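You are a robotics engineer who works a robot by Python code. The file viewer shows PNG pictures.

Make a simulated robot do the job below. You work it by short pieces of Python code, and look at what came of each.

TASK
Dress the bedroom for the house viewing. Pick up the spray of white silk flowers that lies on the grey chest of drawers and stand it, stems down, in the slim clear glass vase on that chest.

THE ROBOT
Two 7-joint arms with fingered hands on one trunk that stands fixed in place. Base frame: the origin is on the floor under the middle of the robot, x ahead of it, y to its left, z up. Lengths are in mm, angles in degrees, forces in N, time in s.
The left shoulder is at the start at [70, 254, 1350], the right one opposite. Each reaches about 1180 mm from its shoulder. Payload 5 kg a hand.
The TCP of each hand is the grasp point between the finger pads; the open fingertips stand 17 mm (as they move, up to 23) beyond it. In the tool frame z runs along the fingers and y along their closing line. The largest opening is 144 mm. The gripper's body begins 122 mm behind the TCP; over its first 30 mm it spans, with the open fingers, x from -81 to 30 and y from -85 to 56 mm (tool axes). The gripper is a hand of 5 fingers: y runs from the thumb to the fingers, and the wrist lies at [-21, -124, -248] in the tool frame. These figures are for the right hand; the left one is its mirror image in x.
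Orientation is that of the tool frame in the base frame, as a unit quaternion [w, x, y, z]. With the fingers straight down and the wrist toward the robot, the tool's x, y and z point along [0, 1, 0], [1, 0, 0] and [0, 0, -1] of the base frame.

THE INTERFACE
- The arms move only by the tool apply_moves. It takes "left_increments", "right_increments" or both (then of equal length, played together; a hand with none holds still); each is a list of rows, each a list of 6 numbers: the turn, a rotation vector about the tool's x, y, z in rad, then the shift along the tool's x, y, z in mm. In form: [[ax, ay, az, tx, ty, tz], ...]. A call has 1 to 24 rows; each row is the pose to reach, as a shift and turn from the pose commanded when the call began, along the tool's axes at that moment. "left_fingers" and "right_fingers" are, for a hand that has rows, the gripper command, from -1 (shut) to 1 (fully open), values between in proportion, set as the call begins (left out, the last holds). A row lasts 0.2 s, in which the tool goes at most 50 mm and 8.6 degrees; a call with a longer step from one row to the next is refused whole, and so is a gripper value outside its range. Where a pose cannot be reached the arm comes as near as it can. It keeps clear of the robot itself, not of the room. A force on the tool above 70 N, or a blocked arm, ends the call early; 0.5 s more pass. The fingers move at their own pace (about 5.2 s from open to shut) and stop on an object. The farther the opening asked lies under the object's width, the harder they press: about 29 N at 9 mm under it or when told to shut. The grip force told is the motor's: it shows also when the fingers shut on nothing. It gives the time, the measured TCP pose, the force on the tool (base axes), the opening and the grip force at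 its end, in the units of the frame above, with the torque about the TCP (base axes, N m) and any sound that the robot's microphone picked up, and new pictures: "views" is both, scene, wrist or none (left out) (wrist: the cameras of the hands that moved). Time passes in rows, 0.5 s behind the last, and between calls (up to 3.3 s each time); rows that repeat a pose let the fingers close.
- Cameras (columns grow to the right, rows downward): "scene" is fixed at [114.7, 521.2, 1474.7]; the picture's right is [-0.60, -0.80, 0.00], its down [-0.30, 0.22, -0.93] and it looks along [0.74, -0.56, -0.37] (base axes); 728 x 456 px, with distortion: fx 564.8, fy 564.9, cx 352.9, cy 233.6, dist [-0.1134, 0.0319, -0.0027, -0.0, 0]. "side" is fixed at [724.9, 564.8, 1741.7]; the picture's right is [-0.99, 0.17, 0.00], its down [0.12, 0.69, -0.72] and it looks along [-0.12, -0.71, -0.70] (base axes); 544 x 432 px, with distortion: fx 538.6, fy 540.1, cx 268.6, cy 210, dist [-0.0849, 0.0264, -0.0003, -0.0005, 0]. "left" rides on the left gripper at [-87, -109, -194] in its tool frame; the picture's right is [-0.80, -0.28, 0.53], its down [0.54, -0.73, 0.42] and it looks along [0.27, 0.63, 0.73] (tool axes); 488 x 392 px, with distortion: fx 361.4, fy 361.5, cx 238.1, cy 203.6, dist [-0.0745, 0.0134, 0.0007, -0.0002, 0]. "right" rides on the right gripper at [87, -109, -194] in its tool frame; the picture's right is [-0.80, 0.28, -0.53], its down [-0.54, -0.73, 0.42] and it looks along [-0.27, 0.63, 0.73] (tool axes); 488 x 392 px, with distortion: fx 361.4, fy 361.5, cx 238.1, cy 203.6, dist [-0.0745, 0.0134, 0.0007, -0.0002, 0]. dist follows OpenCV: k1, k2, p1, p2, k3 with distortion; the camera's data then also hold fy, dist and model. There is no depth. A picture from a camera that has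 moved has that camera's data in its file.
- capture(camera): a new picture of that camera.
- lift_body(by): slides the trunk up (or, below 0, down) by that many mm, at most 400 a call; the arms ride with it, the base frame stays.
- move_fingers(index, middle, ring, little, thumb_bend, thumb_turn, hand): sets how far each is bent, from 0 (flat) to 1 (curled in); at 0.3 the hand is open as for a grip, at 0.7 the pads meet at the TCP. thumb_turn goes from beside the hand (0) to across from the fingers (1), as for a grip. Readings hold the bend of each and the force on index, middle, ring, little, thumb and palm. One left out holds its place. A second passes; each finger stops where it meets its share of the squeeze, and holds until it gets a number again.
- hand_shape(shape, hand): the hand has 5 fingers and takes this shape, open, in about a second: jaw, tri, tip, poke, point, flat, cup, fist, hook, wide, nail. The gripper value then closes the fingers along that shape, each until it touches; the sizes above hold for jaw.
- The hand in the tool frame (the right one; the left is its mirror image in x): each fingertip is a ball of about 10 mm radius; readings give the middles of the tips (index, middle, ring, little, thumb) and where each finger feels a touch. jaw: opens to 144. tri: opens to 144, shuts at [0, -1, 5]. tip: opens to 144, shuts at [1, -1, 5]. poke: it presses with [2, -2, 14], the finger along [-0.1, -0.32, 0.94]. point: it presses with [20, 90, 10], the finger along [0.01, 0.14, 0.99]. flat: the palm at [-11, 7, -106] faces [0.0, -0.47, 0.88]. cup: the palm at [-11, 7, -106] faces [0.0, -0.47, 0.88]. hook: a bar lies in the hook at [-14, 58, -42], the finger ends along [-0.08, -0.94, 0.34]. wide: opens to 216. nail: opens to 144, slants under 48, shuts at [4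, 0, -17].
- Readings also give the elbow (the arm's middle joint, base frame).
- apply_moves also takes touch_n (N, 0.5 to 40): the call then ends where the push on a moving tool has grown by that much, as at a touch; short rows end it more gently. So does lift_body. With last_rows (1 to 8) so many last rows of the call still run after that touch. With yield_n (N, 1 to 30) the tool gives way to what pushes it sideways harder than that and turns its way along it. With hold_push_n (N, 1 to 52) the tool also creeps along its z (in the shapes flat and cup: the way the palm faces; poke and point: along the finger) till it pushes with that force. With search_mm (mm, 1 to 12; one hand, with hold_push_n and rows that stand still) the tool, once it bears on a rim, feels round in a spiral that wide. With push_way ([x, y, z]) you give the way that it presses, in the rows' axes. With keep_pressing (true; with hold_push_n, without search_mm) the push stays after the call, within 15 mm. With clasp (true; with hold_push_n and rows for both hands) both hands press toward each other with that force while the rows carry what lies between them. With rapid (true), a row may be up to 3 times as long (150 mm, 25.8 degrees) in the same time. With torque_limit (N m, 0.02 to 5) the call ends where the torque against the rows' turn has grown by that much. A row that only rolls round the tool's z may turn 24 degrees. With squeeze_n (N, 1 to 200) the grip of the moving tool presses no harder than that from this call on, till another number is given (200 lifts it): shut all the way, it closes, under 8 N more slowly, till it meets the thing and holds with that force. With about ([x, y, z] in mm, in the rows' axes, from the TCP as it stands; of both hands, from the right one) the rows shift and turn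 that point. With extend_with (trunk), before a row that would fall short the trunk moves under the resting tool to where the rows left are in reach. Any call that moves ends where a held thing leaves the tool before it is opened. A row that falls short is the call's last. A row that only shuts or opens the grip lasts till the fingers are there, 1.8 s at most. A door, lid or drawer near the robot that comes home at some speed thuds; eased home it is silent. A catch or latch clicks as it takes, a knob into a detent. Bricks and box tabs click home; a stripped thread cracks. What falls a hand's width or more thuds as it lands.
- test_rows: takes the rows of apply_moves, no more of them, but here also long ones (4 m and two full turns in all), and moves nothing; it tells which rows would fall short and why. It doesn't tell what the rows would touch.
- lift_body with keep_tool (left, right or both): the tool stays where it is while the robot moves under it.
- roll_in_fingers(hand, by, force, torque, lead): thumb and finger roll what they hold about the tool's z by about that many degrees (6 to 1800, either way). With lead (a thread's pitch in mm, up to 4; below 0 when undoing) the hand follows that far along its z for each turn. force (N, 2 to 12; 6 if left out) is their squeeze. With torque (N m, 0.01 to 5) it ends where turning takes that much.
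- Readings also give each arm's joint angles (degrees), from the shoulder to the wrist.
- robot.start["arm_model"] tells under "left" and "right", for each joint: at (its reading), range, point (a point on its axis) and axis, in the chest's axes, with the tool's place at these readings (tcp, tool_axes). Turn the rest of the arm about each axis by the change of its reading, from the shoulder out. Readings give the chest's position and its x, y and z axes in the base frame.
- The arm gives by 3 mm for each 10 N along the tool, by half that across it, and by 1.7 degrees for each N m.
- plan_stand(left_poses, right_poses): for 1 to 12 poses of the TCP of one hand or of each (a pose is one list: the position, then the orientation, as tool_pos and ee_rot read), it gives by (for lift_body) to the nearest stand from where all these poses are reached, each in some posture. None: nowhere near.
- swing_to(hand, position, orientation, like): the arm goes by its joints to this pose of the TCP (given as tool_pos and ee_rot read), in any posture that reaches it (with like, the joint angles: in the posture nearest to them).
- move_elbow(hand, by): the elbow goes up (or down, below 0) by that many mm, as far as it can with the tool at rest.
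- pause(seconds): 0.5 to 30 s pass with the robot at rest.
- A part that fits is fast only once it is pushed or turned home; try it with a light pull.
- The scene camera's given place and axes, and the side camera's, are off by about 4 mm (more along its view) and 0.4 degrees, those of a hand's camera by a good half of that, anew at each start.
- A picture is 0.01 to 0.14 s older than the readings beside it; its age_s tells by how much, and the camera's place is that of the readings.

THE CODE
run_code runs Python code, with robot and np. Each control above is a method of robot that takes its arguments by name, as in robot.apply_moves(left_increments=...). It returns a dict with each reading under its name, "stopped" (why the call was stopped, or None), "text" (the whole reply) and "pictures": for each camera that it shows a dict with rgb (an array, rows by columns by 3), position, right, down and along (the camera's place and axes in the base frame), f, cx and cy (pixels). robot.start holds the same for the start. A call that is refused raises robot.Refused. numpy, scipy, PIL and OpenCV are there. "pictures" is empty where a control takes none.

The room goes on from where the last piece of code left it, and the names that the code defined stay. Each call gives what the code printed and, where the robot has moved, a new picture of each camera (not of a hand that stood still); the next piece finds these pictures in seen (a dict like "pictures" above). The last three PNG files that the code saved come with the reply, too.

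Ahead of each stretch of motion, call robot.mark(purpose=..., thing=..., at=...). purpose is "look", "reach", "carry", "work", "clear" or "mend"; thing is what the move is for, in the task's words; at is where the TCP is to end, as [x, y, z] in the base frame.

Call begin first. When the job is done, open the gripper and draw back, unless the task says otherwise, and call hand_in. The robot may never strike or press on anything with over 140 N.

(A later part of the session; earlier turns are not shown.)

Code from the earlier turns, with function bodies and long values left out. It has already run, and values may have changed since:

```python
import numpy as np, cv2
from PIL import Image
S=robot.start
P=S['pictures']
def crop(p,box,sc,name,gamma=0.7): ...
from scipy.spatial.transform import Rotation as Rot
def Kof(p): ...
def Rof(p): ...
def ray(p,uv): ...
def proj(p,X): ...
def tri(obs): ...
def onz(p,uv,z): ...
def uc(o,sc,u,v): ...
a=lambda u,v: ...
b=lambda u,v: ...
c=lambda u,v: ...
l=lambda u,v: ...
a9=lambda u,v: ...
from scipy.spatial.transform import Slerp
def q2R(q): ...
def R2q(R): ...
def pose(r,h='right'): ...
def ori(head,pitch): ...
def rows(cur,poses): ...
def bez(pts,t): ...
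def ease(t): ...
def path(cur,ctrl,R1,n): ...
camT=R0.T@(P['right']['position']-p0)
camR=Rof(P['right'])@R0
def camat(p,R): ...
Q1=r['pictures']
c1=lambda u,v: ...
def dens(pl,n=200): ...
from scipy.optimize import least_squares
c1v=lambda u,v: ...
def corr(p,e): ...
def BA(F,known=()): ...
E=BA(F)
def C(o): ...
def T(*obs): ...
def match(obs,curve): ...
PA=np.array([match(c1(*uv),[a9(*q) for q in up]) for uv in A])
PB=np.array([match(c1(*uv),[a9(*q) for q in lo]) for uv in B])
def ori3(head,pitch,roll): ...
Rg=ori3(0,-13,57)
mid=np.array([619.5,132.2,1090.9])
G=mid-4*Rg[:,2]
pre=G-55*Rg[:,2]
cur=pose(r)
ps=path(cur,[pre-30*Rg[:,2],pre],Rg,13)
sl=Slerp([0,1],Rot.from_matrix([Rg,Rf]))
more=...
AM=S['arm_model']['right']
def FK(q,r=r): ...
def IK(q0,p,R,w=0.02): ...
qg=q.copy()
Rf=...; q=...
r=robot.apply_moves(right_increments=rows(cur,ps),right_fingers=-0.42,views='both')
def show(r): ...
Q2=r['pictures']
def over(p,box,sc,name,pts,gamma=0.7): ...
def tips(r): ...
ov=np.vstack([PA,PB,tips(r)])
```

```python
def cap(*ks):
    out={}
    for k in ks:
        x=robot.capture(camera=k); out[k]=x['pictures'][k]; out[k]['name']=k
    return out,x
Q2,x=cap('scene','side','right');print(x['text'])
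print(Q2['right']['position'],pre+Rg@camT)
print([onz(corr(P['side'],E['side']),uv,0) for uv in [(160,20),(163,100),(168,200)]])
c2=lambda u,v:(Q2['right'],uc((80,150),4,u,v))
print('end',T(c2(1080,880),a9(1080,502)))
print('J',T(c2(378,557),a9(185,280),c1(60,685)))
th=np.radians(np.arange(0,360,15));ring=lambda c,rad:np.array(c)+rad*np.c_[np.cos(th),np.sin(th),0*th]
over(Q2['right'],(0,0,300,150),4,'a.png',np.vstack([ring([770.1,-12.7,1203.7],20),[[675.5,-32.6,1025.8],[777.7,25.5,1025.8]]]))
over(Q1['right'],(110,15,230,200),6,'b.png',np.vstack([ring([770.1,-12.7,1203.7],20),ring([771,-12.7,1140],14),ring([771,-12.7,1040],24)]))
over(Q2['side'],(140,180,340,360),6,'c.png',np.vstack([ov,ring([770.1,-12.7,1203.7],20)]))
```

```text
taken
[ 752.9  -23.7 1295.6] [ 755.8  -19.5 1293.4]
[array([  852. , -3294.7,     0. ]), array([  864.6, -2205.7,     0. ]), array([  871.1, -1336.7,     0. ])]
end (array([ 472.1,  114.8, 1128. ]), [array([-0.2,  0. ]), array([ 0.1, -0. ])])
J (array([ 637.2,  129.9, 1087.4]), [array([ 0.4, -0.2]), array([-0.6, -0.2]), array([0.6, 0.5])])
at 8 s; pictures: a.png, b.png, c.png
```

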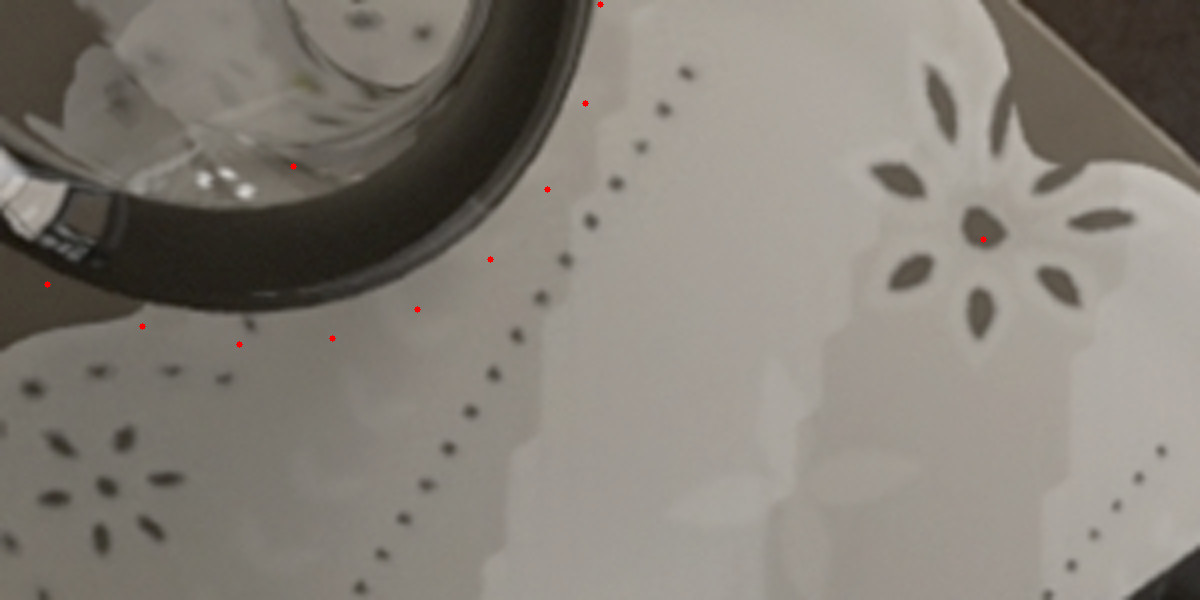

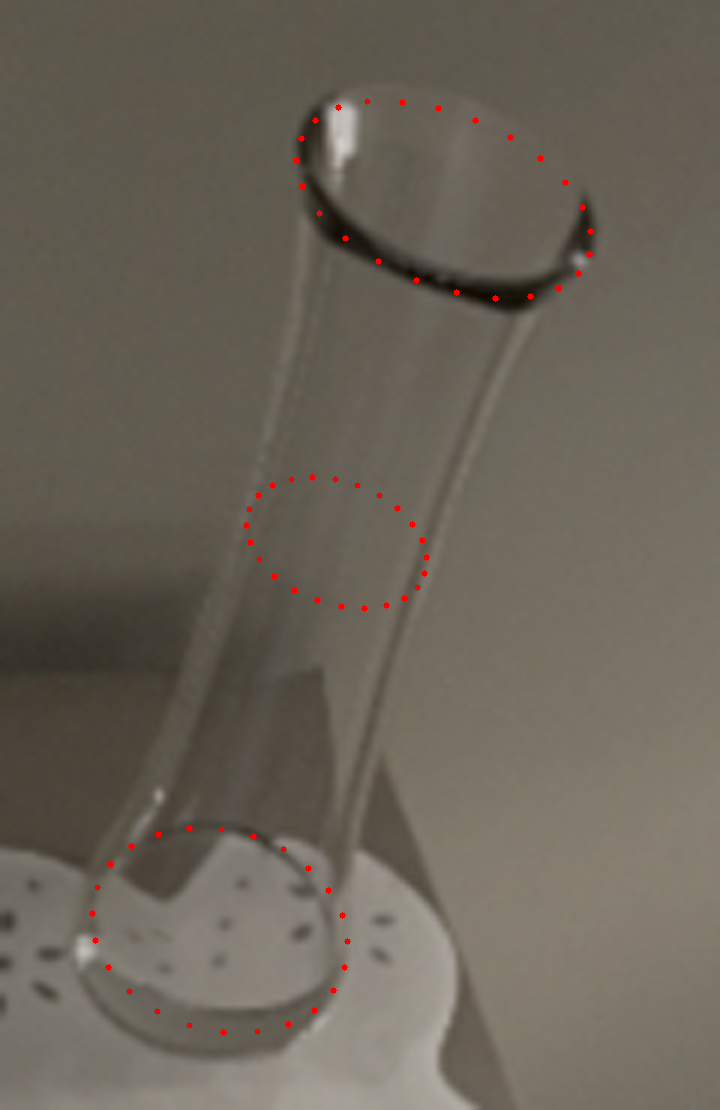

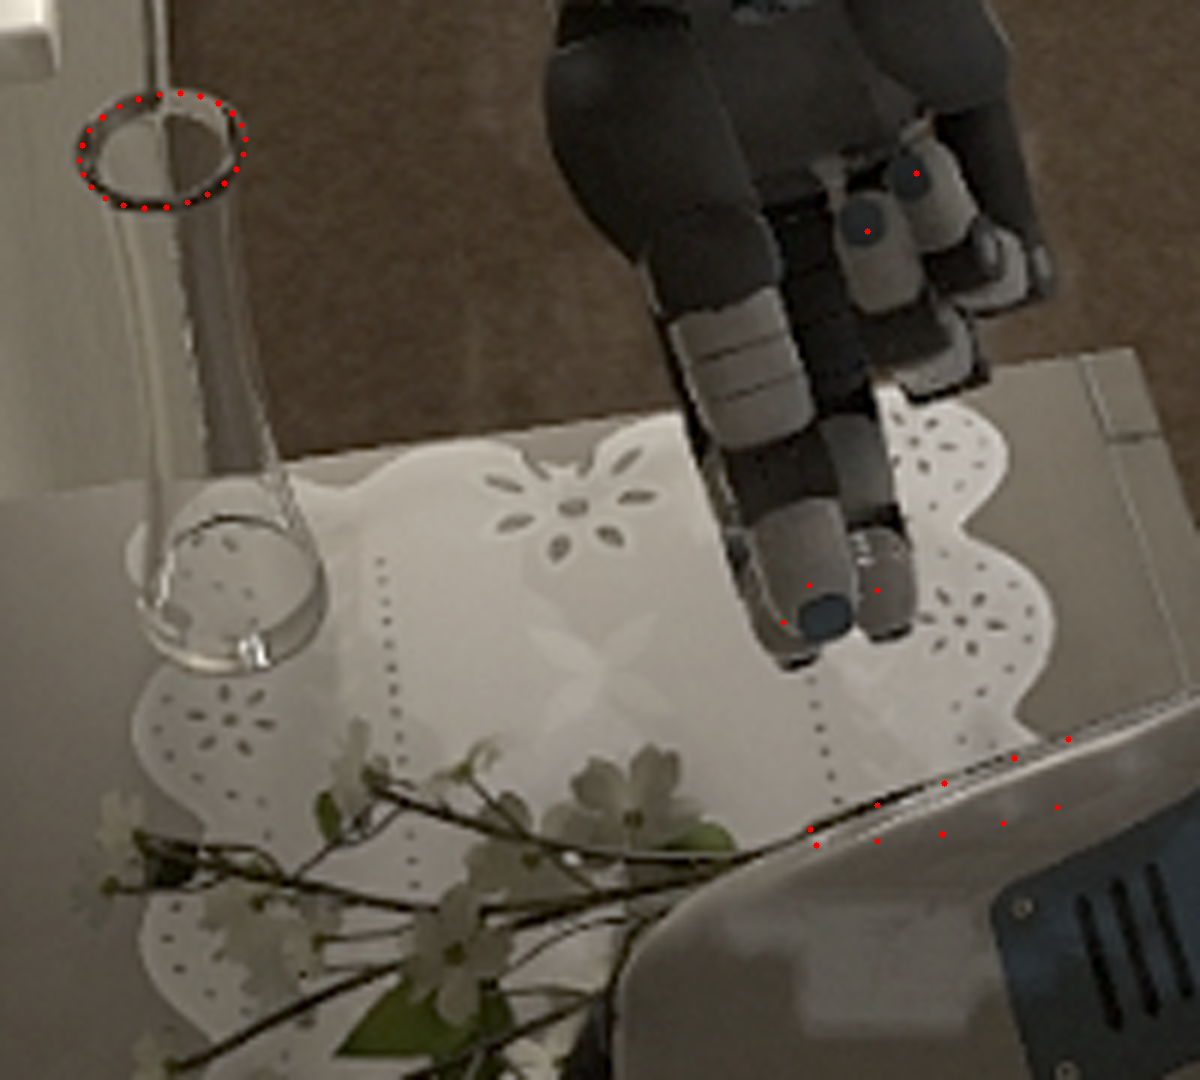

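```python
def toolpose(pic):
    R=Rof(pic).T@camR; u,_,vt=np.linalg.svd(R);R=u@vt; return pic['position']-R@camT,R
cur=toolpose(Q2['right']);print(cur[0],pose(r)[0])
ps=path(cur,[G],Rg,6)
r=robot.apply_moves(right_increments=rows(cur,ps),right_fingers=-0.62)
print(r['right_tool_pos'],r['right_opening'],r['right_finger forces'],r['right_force'])
err=Rg.T@(G-pose(r)[0]);print(err)
assert r['stopped'] is None and np.linalg.norm(err)<5
r=robot.apply_moves(right_increments=[[0,0,0,*map(float,err)]]*6,right_fingers=-1,squeeze_n=16)
show(r)
Q3,x=cap('scene','side','right')
ov=np.vstack([PA,PB,tips(r)])
over(Q3['right'],(80,150,380,392),4,'a.png',ov)
over(Q3['scene'],(240,230,470,380),6,'b.png',ov)
```

```text
[ 625.    79.6 1124.1] [ 626.1   79.1 1120.8]
[622.6, 129.9, 1092.2] 26.5 [0.1, 0.1, 0.0, 0.1, 0.1, 0.1] [-0.6, 0.8, -0.9]
[-2.7  0.4 -1. ]
stopped None
time_s 10.9
right_tool_pos [618.6, 129.1, 1091.5]
right_ee_rot [-0.473, 0.874, -0.052, -0.101]
right_force [0.2, 0.6, -0.6]
right_torque [0.05, -0.01, 0.01]
right_opening 0.3
right_finger_force 15.4
right_finger forces [5.4, 5.9, 0.1, 0.0, 10.9, 0.0]
right_fingertips [[11.8, 8.4, 6.4], [-12.8, 7.8, 5.1], [-35.0, -10.4, -82.2], [-50.9, -11.0, -91.0], [-0.3, -10.8, 4.4]]
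right_joint angles [87.4, 25.5, -88.7, 101.7, -75.2, 74.4, -14.0]
right_elbow [509.5, -422.2, 1335.7]
right_mean force: [-0.02, -0.13, -0.03]
right_bend: [0.7, 0.7, 0.97, 0.98, 0.69, 1.0]
right_touch: [[12.7, 1.0, 4.5], [-13.5, 1.4, 5.9], -, -, [0.1, -2.6, 6.3]]
right joints allow a turn about the tool's z of: [360.0, -260.0]
chest position: [7.2, 1.8, 1349.0]
at 11 s; pictures: scene, right, side, a.png, b.png
```

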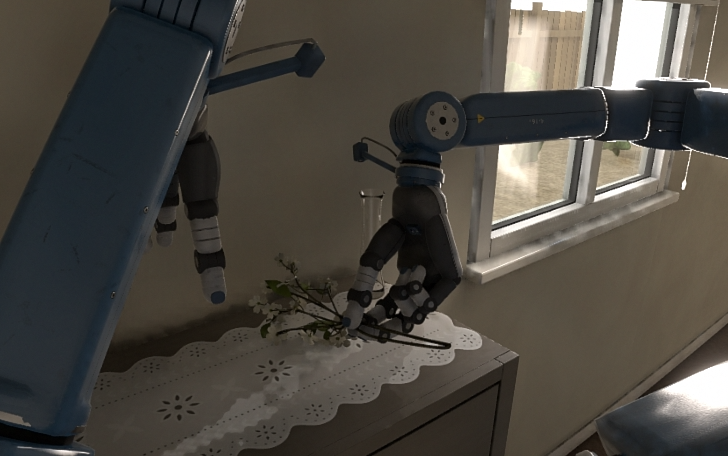

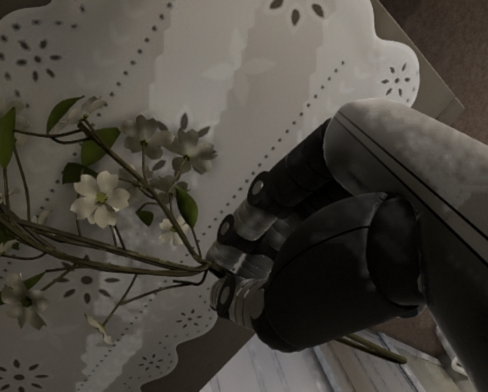

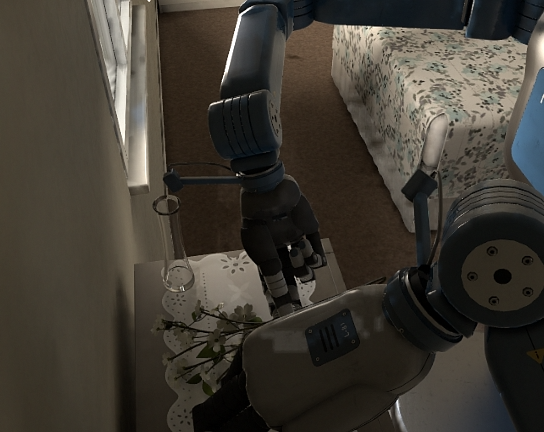

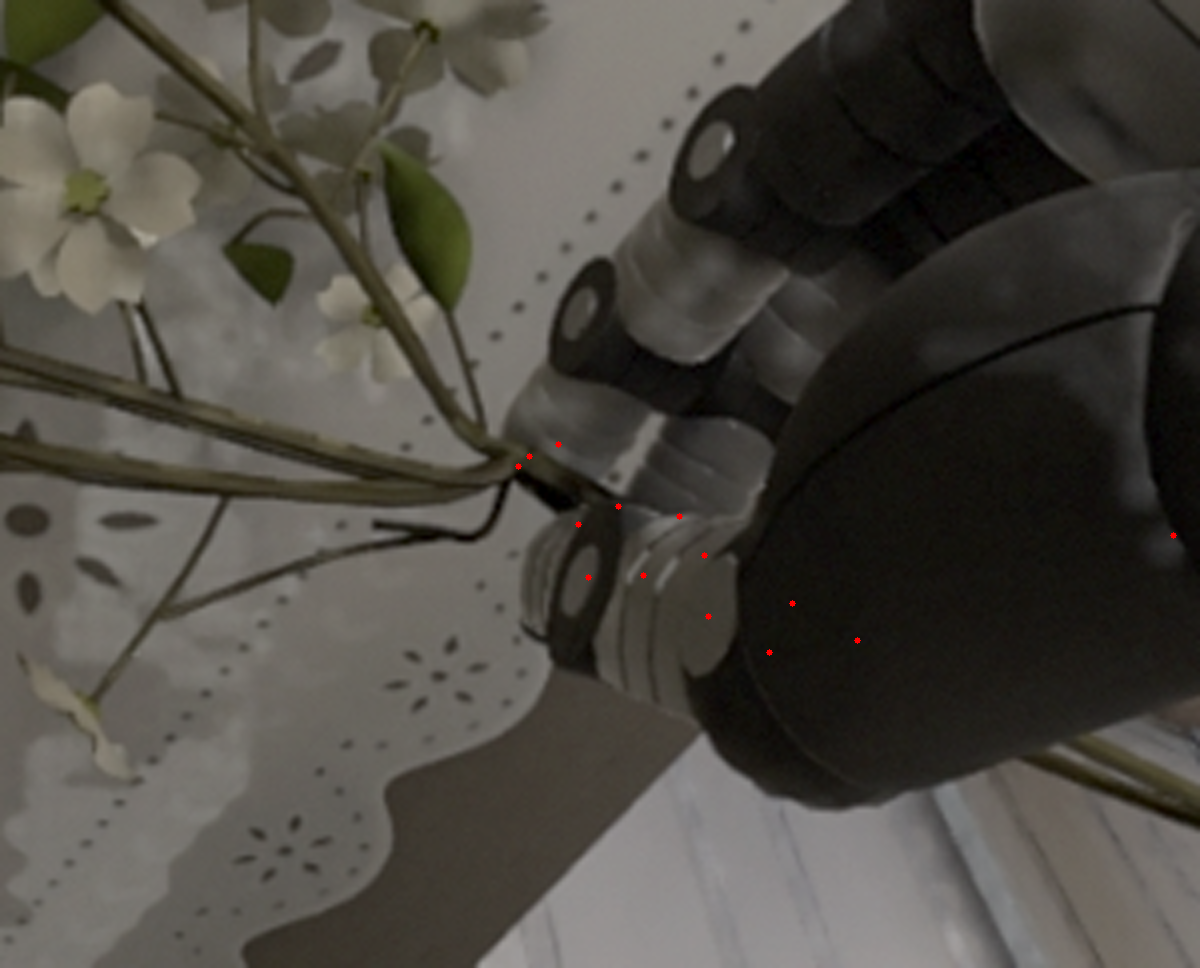

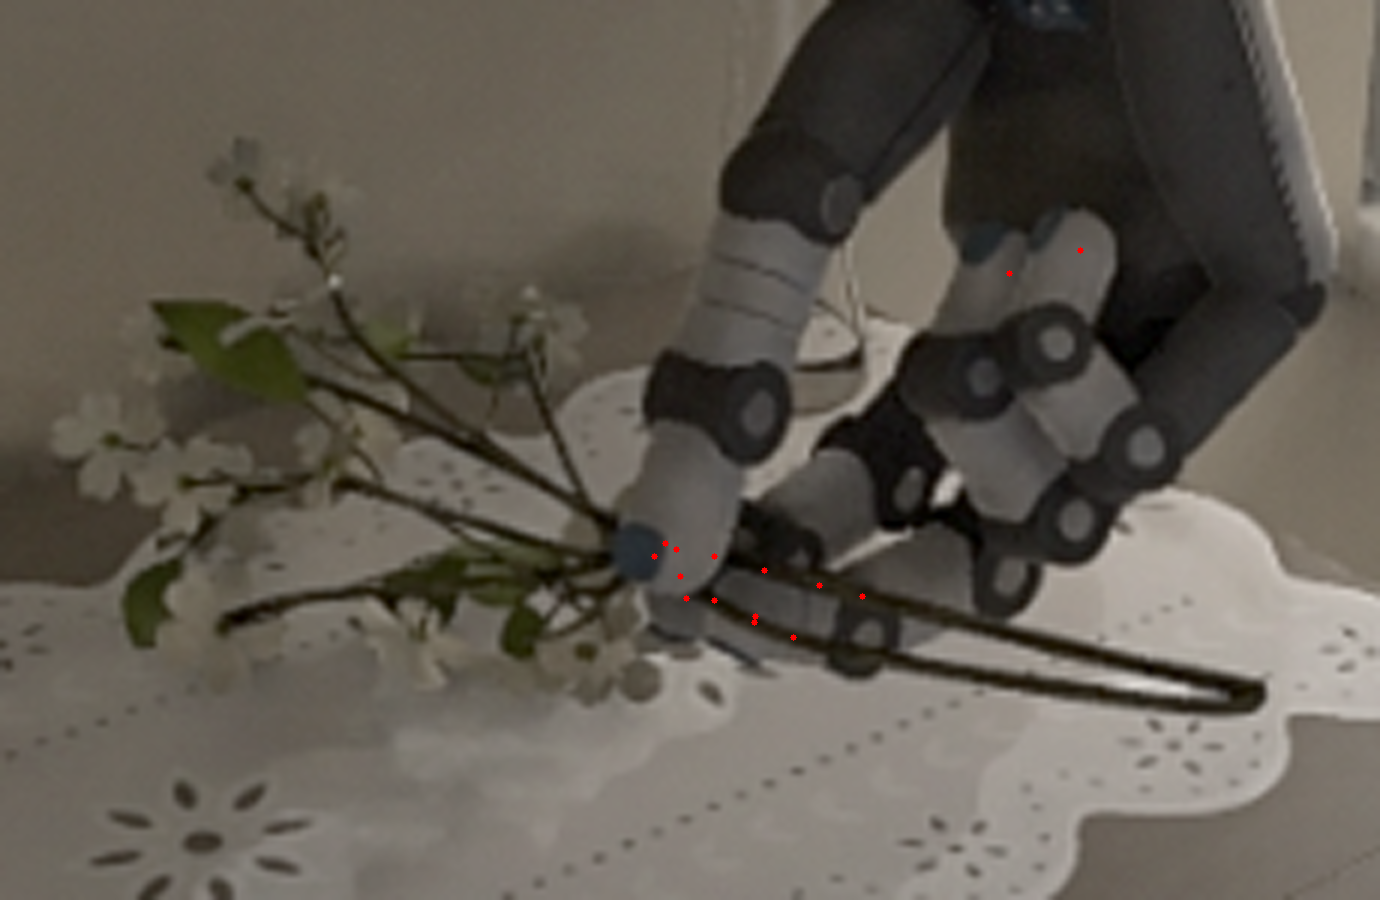

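```python
cur=pose(r);pg,Rgm=cur
print(T((Q3['right'],(405,360)),(Q3['scene'],uc((240,230),6,1260,693))))
SP={'end':[472,115,1128],'J':[637,130,1087.4],'t1':[800,135,1118],'t2':[724,170,1124],'t3':[785,186,1068],'t6':[730,189,1043],'bl':[675,90,1047],'t9':[741,92,1088]}
ST={k:Rgm.T@(np.array(v)-pg) for k,v in SP.items()};print(ST)
for a_ in (68,75,85):
    Rf=ori(a_,90);top=np.array([765,-16,1392.])
    n=20;sl=Slerp([0,1],Rot.from_matrix([Rgm,Rf]))
    pp=[]
    for i in range(1,n+1):
        t=ease(i/n);u=np.clip((t-0.04)/0.94,0,1);u=0.4*u+0.6*(3*u*u-2*u**3)
        pp.append((bez([pg,pg+[-5,-5,140],[640,50,1405],top],t),sl(u).as_matrix()))
    print(a_,robot.test_rows(right_increments=rows(cur,pp+[(np.array([768,-16,z]),Rf) for z in (1330,1280,1228)]+[(np.array([768,-16,1228])-100*Rf[:,2],Rf)]))['text'].split('\n')[0])
    if a_==75:
        PP=pp
        for p,R in pp: print(p,'end',p+R@ST['end'],'t1',p+R@ST['t1'],'t3',p+R@ST['t3'],'t6',p+R@ST['t6'],'cam',p+R@camT)
print([round(np.degrees(np.linalg.norm(rows(x,[y])[0][:3])),1) for x,y in zip(PP,PP[1:])])
```

```text
(array([ 472.7,  113.9, 1127.7]), [array([-0.4,  0. ]), array([ 0.2, -0.1])])
{'end': array([-151.1,    5.3,  -12.6]), 'J': array([18.9, -0.6,  0.6]), 't1': array([170.8, -58.7, -32.3]), 't2': array([ 95.5, -68.5,   3.5]), 't3': array([167.7, -43. ,  38.9]), 't6': array([119.7, -14. ,  61.8]), 'bl': array([ 64.8,  47.2, -16.2]), 't9': array([119.9,   0.4, -44.8])}
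68 every row is in reach
75 every row is in reach
[ 618.2  128.5 1103.6] end [ 471.6  114.4 1140.1] t1 [ 799.6  134.4 1130.1] t3 [ 784.6  185.4 1080.1] t6 [ 729.6  188.4 1055.1] cam [ 748.    27.3 1274.9]
[ 618.   127.3 1118.7] end [ 470.8  112.7 1152.2] t1 [ 798.9  133.6 1148.9] t3 [ 784.7  184.7 1098.8] t6 [ 730.2  187.6 1072.7] cam [ 744.6   25.9 1292.3]
[ 618.1  125.3 1136.6] end [ 469.6  109.7 1163.5] t1 [ 797.4  132.3 1174.8] t3 [ 785.2  183.7 1124.4] t6 [ 731.9  186.6 1096. ] cam [ 737.5   23.3 1314.9]
[ 618.7  122.3 1156.9] end [ 469.   105.3 1174.3] t1 [ 795.2  130.3 1206.2] t3 [ 785.8  182.1 1155.8] t6 [ 734.3  184.8 1124.1] cam [ 727.5   19.4 1341.3]
[ 620.   118.1 1179.1] end [ 469.5   99.5 1183.9] t1 [ 791.7  127.1 1242.9] t3 [ 785.9  179.6 1192.5] t6 [ 737.2  182.2 1156.7] cam [ 714.4   13.8 1370.5]
[ 622.2  112.8 1202.8] end [ 472.2   92.2 1191.9] t1 [ 786.4  122.7 1283.9] t3 [ 785.   175.9 1233.9] t6 [ 740.2  178.6 1193.4] cam [ 698.     6.2 1401.1]
[ 625.4  106.1 1227.3] end [ 478.2   83.7 1198.1] t1 [ 778.5  116.7 1327.6] t3 [ 782.3  170.9 1278.9] t6 [ 742.6  173.8 1233.4] cam [ 678.7   -3.4 1431.2]
[ 629.8   98.3 1251.9] end [ 488.4   74.3 1202.7] t1 [ 767.8  108.9 1372.3] t3 [ 777.1  164.2 1325.7] t6 [ 743.9  167.6 1275.2] cam [ 657.2  -15.  1458.9]
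[ 635.7   89.3 1276.1] end [ 503.4   64.2 1206.2] t1 [ 754.4   99.2 1415.6] t3 [ 769.3  155.8 1372. ] t6 [ 743.7  159.9 1317.4] cam [ 634.8  -28.7 1482.3]
[ 643.    79.4 1299.1] end [ 523.5   53.9 1209.3] t1 [ 739.    87.7 1455.2] t3 [ 759.1  145.7 1415.8] t6 [ 742.1  150.7 1358. ] cam [ 613.3  -43.9 1500. ]
[ 651.9   68.8 1320.4] end [ 548.    43.6 1212.7] t1 [ 722.8   74.6 1489.4] t3 [ 747.5  134.  1454.9] t6 [ 739.3  140.3 1395.3] cam [ 594.5  -60.2 1511.4]
[ 662.2   57.8 1339.3] end [ 575.8   33.6 1216.9] t1 [ 707.3   60.5 1517.1] t3 [ 735.6  121.1 1487.9] t6 [ 736.1  128.7 1427.9] cam [ 579.9  -77.  1516.7]
[ 673.9   46.5 1355.4] end [ 605.7   23.9 1221.8] t1 [ 694.    45.8 1537.7] t3 [ 724.9  107.5 1514.1] t6 [ 733.6  116.5 1454.9] cam [ 570.5  -93.6 1517. ]
[ 686.8   35.4 1368.6] end [ 635.9   14.6 1227.2] t1 [ 684.2   31.1 1551.9] t3 [ 716.7   93.7 1533.5] t6 [ 732.5  104.1 1476. ] cam [ 566.6 -109.6 1513.4]
[ 700.5   24.6 1378.7] end [ 665.2    5.7 1232.3] t1 [ 678.5   17.  1560.6] t3 [ 711.9   80.3 1546.7] t6 [ 733.6   91.9 1491.5] cam [ 567.6 -124.4 1507.4]
[ 714.6   14.4 1385.8] end [ 692.5   -2.7 1236.6] t1 [ 676.9    3.9 1565. ] t3 [ 710.7   67.8 1554.9] t6 [ 737.    80.4 1501.9] cam [ 572.8 -137.8 1500.4]
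[ 728.7    5.  1390.2] end [ 716.8  -10.6 1239.7] t1 [ 679.1   -7.8 1566.3] t3 [ 712.9   56.5 1559.2] t6 [ 742.5   70.  1508.2] cam [ 580.8 -149.6 1493.3]
[ 742.2   -3.2 1392.3] end [ 737.9  -17.7 1241.3] t1 [ 684.   -17.8 1565.6] t3 [ 717.8   46.7 1560.7] t6 [ 749.8   60.8 1511.4] cam [ 590.4 -159.6 1486.7]
[ 754.5  -10.3 1392.7] end [ 755.3  -24.  1241.6] t1 [ 690.7  -26.1 1563.9] t3 [ 724.3   38.6 1560.5] t6 [ 757.9   53.1 1512.3] cam [ 600.3 -167.8 1481.2]
[ 765.  -16. 1392.] end [ 766.8  -29.5 1240.9] t1 [ 700.   -32.  1562.8] t3 [ 733.6   32.7 1559.7] t6 [ 767.5   47.3 1511.7] cam [ 610.3 -173.7 1479.3]
85 every row is in reach
[np.float64(1.2), np.float64(2.6), np.float64(3.7), np.float64(4.8), np.float64(6.0), np.float64(7.0), np.float64(7.9), np.float64(8.6), np.float64(8.9), np.float64(9.0), np.float64(8.7), np.float64(8.1), np.float64(7.3), np.float64(6.2), np.float64(5.1), np.float64(4.0), np.float64(2.9), np.float64(1.9), np.float64(0.4)]
at 11 s; pictures: scene, side
```

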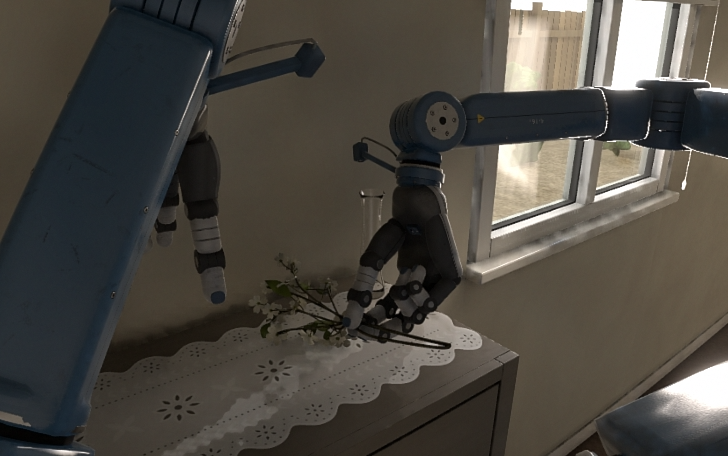

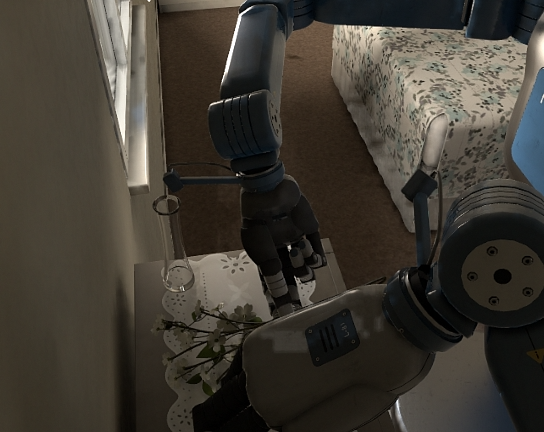

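```python
def upright(a_,ax):
    ax=np.array(ax,float);ax/=np.linalg.norm(ax);v=np.cross(ax,[1,0,0])
    return ori(a_,90)@Rot.from_rotvec(v/np.linalg.norm(v)*np.arcsin(np.linalg.norm(v))).as_matrix()
V=np.array([771,-13,1204.])
Rf=upright(75,[1,-0.035,0.11]);top=V+[0,0,32]-Rf@ST['end'];print(top)
n=24;sl=Slerp([0,1],Rot.from_matrix([Rgm,Rf]));pp=[]
for i in range(1,n+1):
    t=ease(i/n);u=np.clip((t-0.04)/0.94,0,1);u=0.4*u+0.6*(3*u*u-2*u**3)
    pp.append((bez([pg,pg+[-5,-5,140],[640,55,1410],top],t),sl(u).as_matrix()))
tx=robot.test_rows(right_increments=rows(cur,pp[1::2]+[(top-[0,0,z],Rf) for z in (50,100,160)]+[(top-[0,0,160]-100*Rf[:,2],Rf)]))['text'];print(tx)
assert tx.startswith('every')
robot.mark(purpose='carry',thing='spray of white silk flowers',at=(top-[0,0,155]).round().tolist())
r=robot.apply_moves(right_increments=rows(cur,pp))
show(r)
Q4,x=cap('scene','side','right')
p,R=pose(r);ov=np.vstack([[p+R@v for v in ST.values()],tips(r),ring(V,20)])
over(Q4['scene'],(310,40,450,230),6,'a.png',ov)
over(Q4['side'],(100,80,220,240),7,'b.png',ov)
over(Q4['right'],(288,272,488,392),6,'c.png',ov)
```

```text
[ 770.   -16.9 1387.7]
every row is in reach
right fingertips at the last pose, as now bent (base frame): [[754.0, -112.0, 1228.0], [753.0, -110.0, 1203.0], [713.0, -186.0, 1172.0], [709.0, -193.0, 1156.0], [734.0, -108.0, 1217.0]]
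stopped None
time_s 16.4
right_tool_pos [769.5, -18.5, 1387.2]
right_ee_rot [-0.463, 0.538, 0.395, 0.583]
right_force [0.5, 1.1, -1.0]
right_torque [-0.01, -0.01, 0.0]
right_opening 0.1
right_finger_force 15.5
right_finger forces [7.2, 6.7, 0.1, 0.0, 13.8, 0.0]
right_fingertips [[12.8, 7.3, 4.8], [-12.8, 7.2, 4.7], [-36.3, -5.6, -92.1], [-52.5, -7.9, -99.7], [1.0, -11.2, 4.4]]
right_joint angles [60.0, 46.9, -53.9, 120.5, -162.4, 31.6, -29.8]
right_elbow [372.3, -575.8, 1199.3]
right_bend: [0.7, 0.71, 1.0, 1.0, 0.7, 1.0]
right_touch: [[13.0, 0.9, 4.3], [-12.0, -0.1, 7.6], -, -, [2.3, -3.6, 6.4]]
right joints allow a turn about the tool's z of: [360.0, -160.0]
chest position: [7.4, 1.0, 1348.3]
at 16 s; pictures: scene, right, side, a.png, b.png, c.png
```

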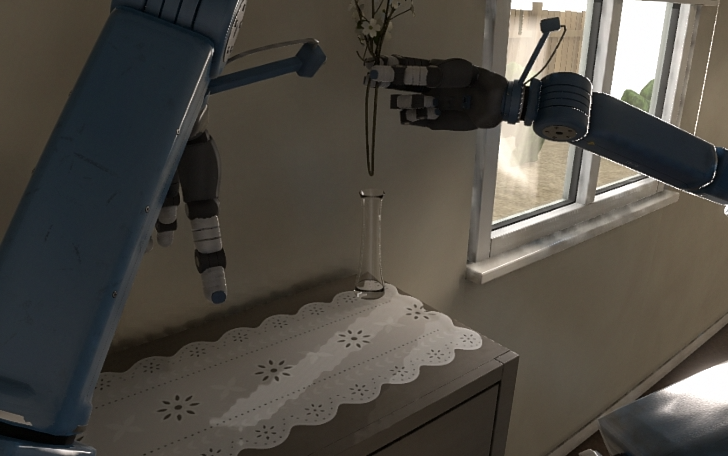

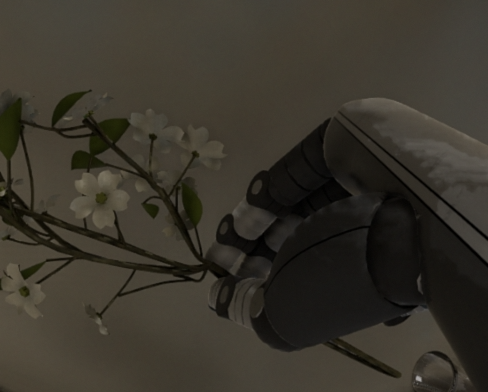

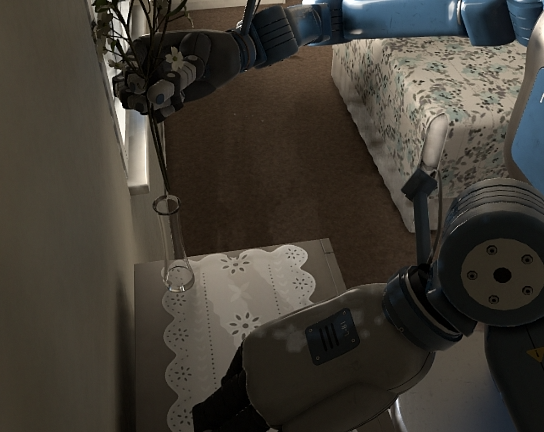

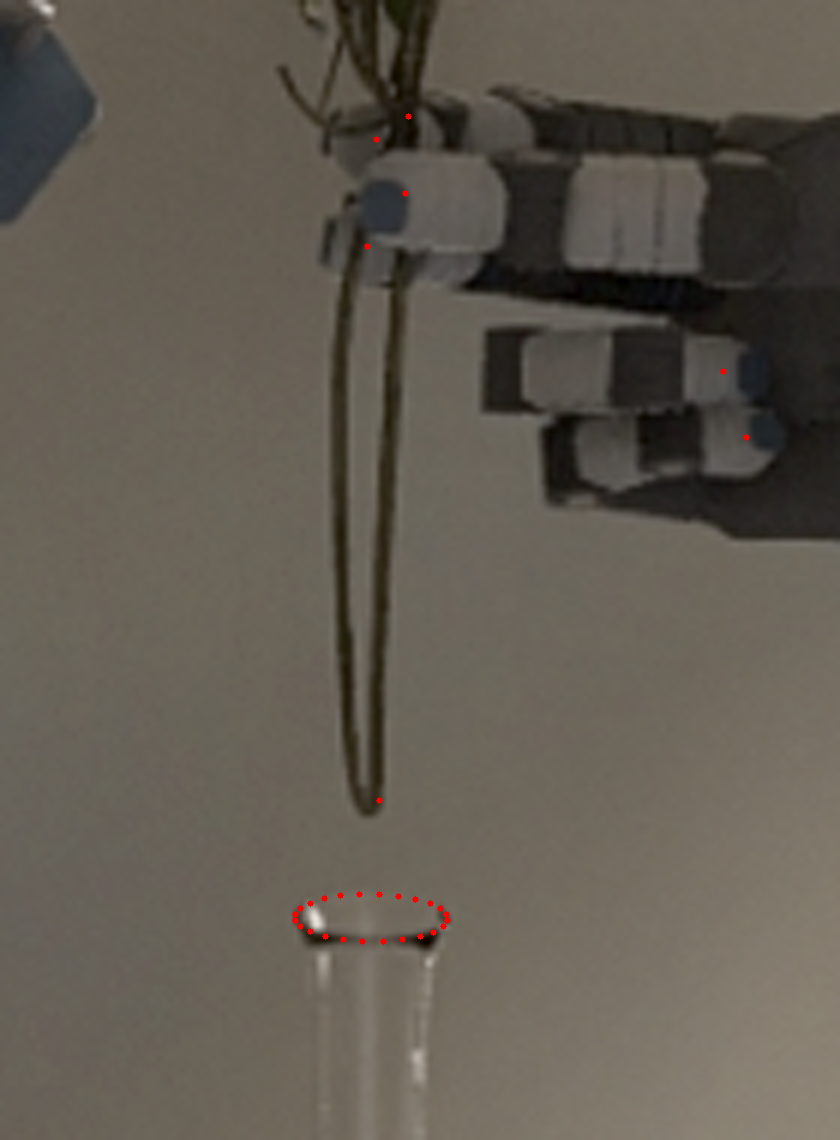

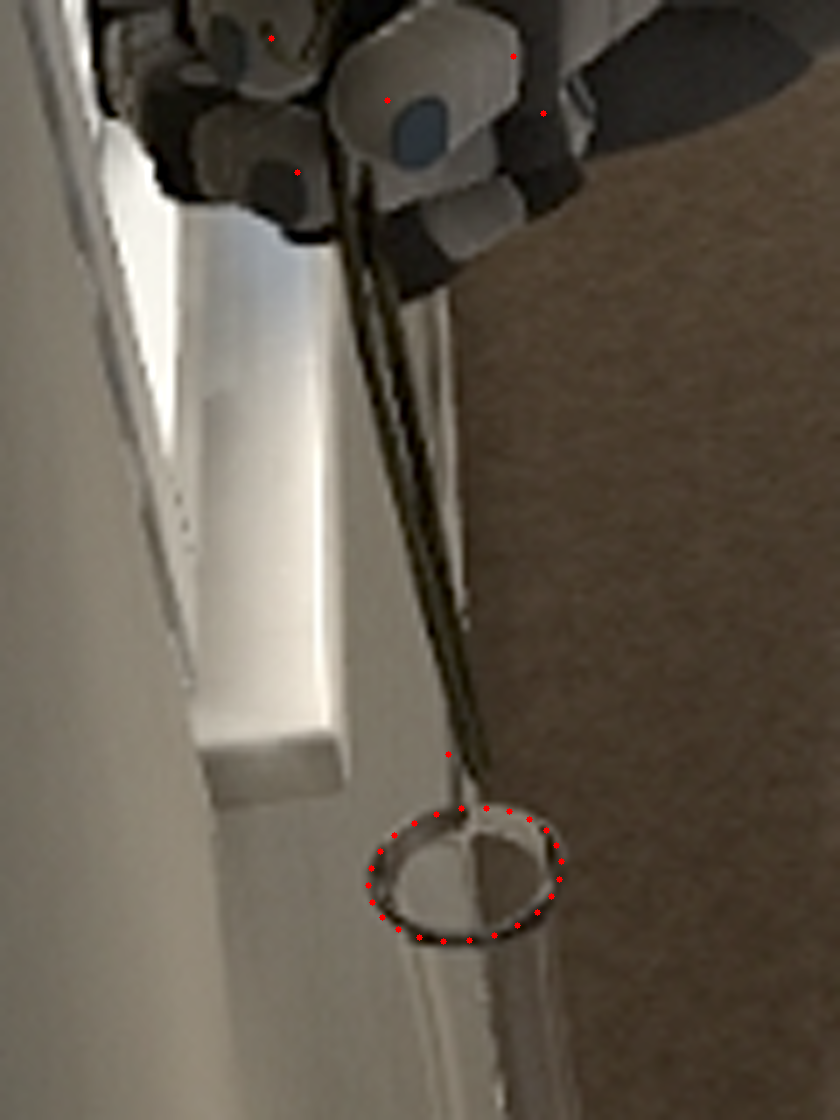

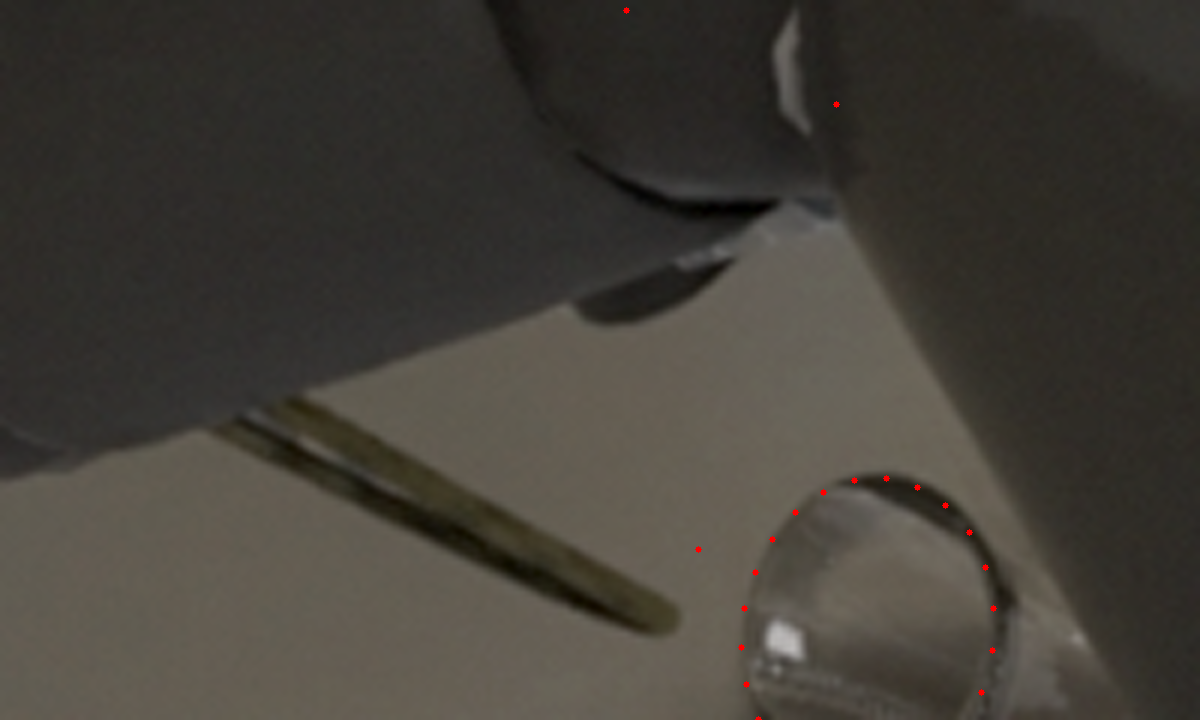

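```python
a4=lambda u,v:(Q4['scene'],uc((310,40),6,u,v));b4=lambda u,v:(Q4['side'],uc((100,80),7,u,v));c4=lambda u,v:(Q4['right'],uc((288,272),6,u,v))
e4=T(a4(368,806),b4(480,775),c4(662,616));print('end',e4)
print('rim',T(a4(371,920),b4(465,875),c4(875,632)))
print('tool',toolpose(Q4['right'])[0],pose(r)[0])
sA=dens([(399,260),(394,380),(386,520),(379,660),(374,790)],120);sB=dens([(350,260),(340,380),(340,520),(345,660),(353,750),(362,800)],160)
bA=[(372,250),(398,370),(425,500),(452,630)];bB=[(347,260),(374,370),(406,500),(440,630)]
XA=np.array([match(b4(*uv),[a4(*q) for q in sA]) for uv in bA]);XB=np.array([match(b4(*uv),[a4(*q) for q in sB]) for uv in bB])
print(XA);print(XB)
cA=[(300,412),(420,480),(540,548)];cB=[(235,428),(360,492),(480,552)]
print(np.array([match(c4(*uv),[a4(*q) for q in sA]) for uv in cA]));print(np.array([match(c4(*uv),[a4(*q) for q in sB]) for uv in cB]))
ov=np.vstack([ring([771,-13,z],14)[::2] for z in (1180,1150,1120)]+[ring([771,-13,1040],24)])
over(Q4['scene'],(340,170,400,310),8,'a.png',ov)
over(Q4['side'],(140,180,210,300),9,'b.png',ov)
```

```text
end (array([ 764.1,   -6.6, 1236. ]), [array([0.3, 0.3]), array([-0.2, -0.1]), array([-0.6, -0. ])])
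rim (array([ 771. ,  -13.6, 1202.6]), [array([0.2, 0.2]), array([0. , 0.1]), array([-0.5, -0.4])])
tool [ 767.2  -20.  1386.2] [ 769.5  -18.5 1387.2]
[[ 767.1  -15.5 1355.9]
 [ 766.2  -13.8 1330.2]
 [ 765.3  -11.4 1301.7]
 [ 764.4   -9.2 1271.5]]
[[ 770.7   -2.8 1362.9]
 [ 769.2    0.2 1341.1]
 [ 767.7    1.1 1312.1]
 [ 765.9    0.7 1279.9]]
[[ 765.5  -11.4 1298.2]
 [ 765.   -10.  1278.2]
 [ 764.3   -8.7 1257.8]]
[[ 768.5   -0.2 1298.4]
 [ 767.4   -0.6 1279.4]
 [ 765.9   -1.3 1260.6]]
at 16 s; pictures: a.png, b.png
```

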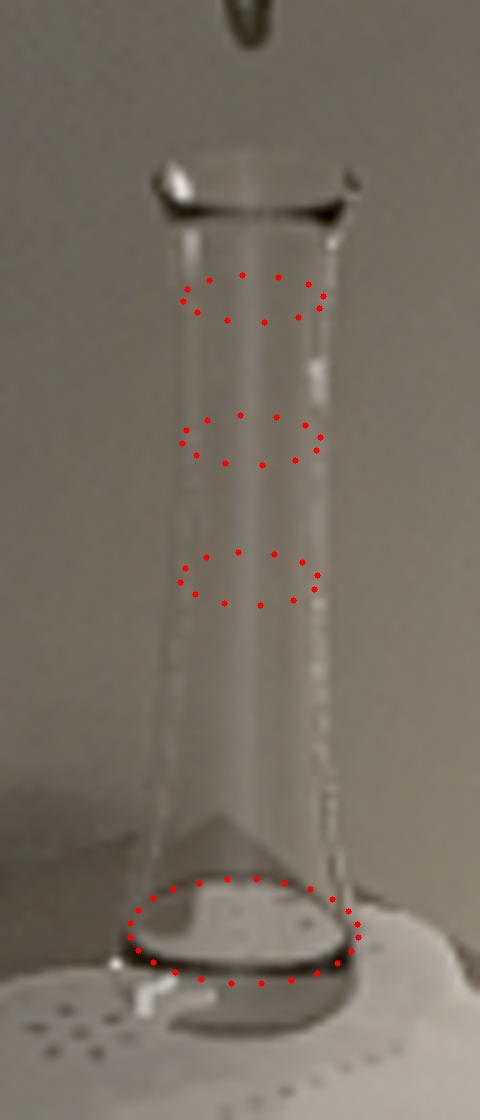

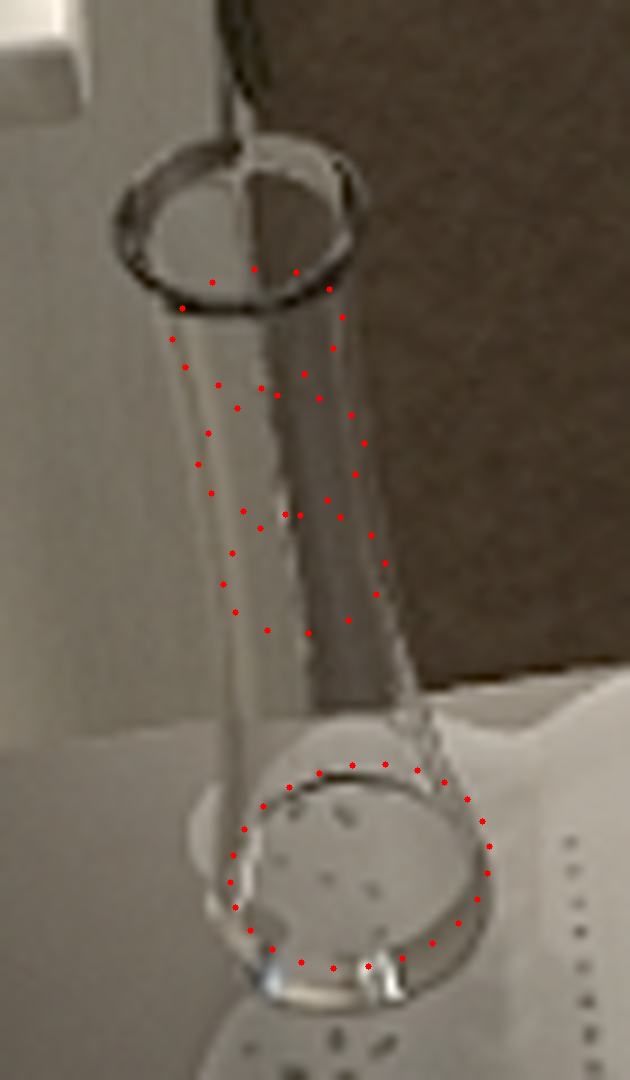

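```python
cur=pose(r);p4,R4=cur
ax=np.array([0.037,-0.015,1]);ax/=np.linalg.norm(ax);dR=Rot.from_rotvec(np.cross(ax,[0,0,1])).as_matrix()
R5=dR@R4;cen=np.array([766.8,-6.2,1310]);VA=np.array([771,-13.2])
off=dR@(p4-cen);xy=VA+off[:2];print(xy)
endT=R4.T@(e4[0]-p4)
sl=Slerp([0,1],Rot.from_matrix([R4,R5]))
pp=[]
for z,u in [(1385,.35),(1381,.7),(1375,.93),(1367,1),(1358,1),(1349,1),(1340,1),(1331,1),(1322,1),(1315,1)]:
    pp.append((np.r_[p4[:2]+(xy-p4[:2])*u,z],sl(u).as_matrix()))
tx=robot.test_rows(right_increments=rows(cur,pp+[(np.r_[xy,1234],R5)]))['text'];print(tx)
assert tx.startswith('every')
robot.mark(purpose='carry',thing='spray of white silk flowers',at=[*xy.round().tolist(),1236])
r=robot.apply_moves(right_increments=rows(cur,pp),touch_n=4)
show(r)
Q5,x=cap('scene','side','right')
p,R=pose(r);print(p+R@endT);ov=np.vstack([[p+R@endT],[[*VA,z] for z in (1203,1180,1150,1120,1250)]])
over(Q5['scene'],(330,100,430,260),7,'a.png',ov)
over(Q5['side'],(120,130,220,270),8,'b.png',ov)
over(Q5['right'],(288,272,488,392),6,'c.png',ov)
```

```text
[770.8 -24.3]
every row is in reach
right fingertips at the last pose, as now bent (base frame): [[780.0, -23.0, 1247.0], [780.0, -20.0, 1223.0], [743.0, -108.0, 1188.0], [740.0, -113.0, 1170.0], [762.0, -18.0, 1235.0]]
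stopped None
time_s 20.1
right_tool_pos [771.6, -23.5, 1314.5]
right_ee_rot [-0.452, 0.53, 0.408, 0.591]
right_force [0.2, -0.1, -0.6]
right_torque [0.0, -0.03, -0.03]
right_opening 0.1
right_finger_force 16.0
right_finger forces [7.2, 6.9, 0.1, 0.1, 13.9, 0.0]
right_fingertips [[12.8, 7.3, 4.8], [-12.8, 7.2, 4.7], [-36.3, -5.6, -92.1], [-52.5, -7.9, -99.7], [1.0, -11.2, 4.4]]
right_joint angles [41.7, 40.0, -39.9, 118.8, -158.9, 27.8, -49.9]
right_elbow [338.5, -535.5, 1090.9]
right_bend: [0.7, 0.71, 1.0, 1.0, 0.7, 1.0]
right_touch: [[13.8, 0.6, 4.4], [-11.7, 0.2, 6.5], -, -, [0.4, -3.4, 6.5]]
right joints allow a turn about the tool's z of: [360.0, -150.0]
chest position: [7.4, 1.2, 1348.2]
[ 772.   -13.6 1163. ]
at 20 s; pictures: scene, right, side, a.png, b.png, c.png
```

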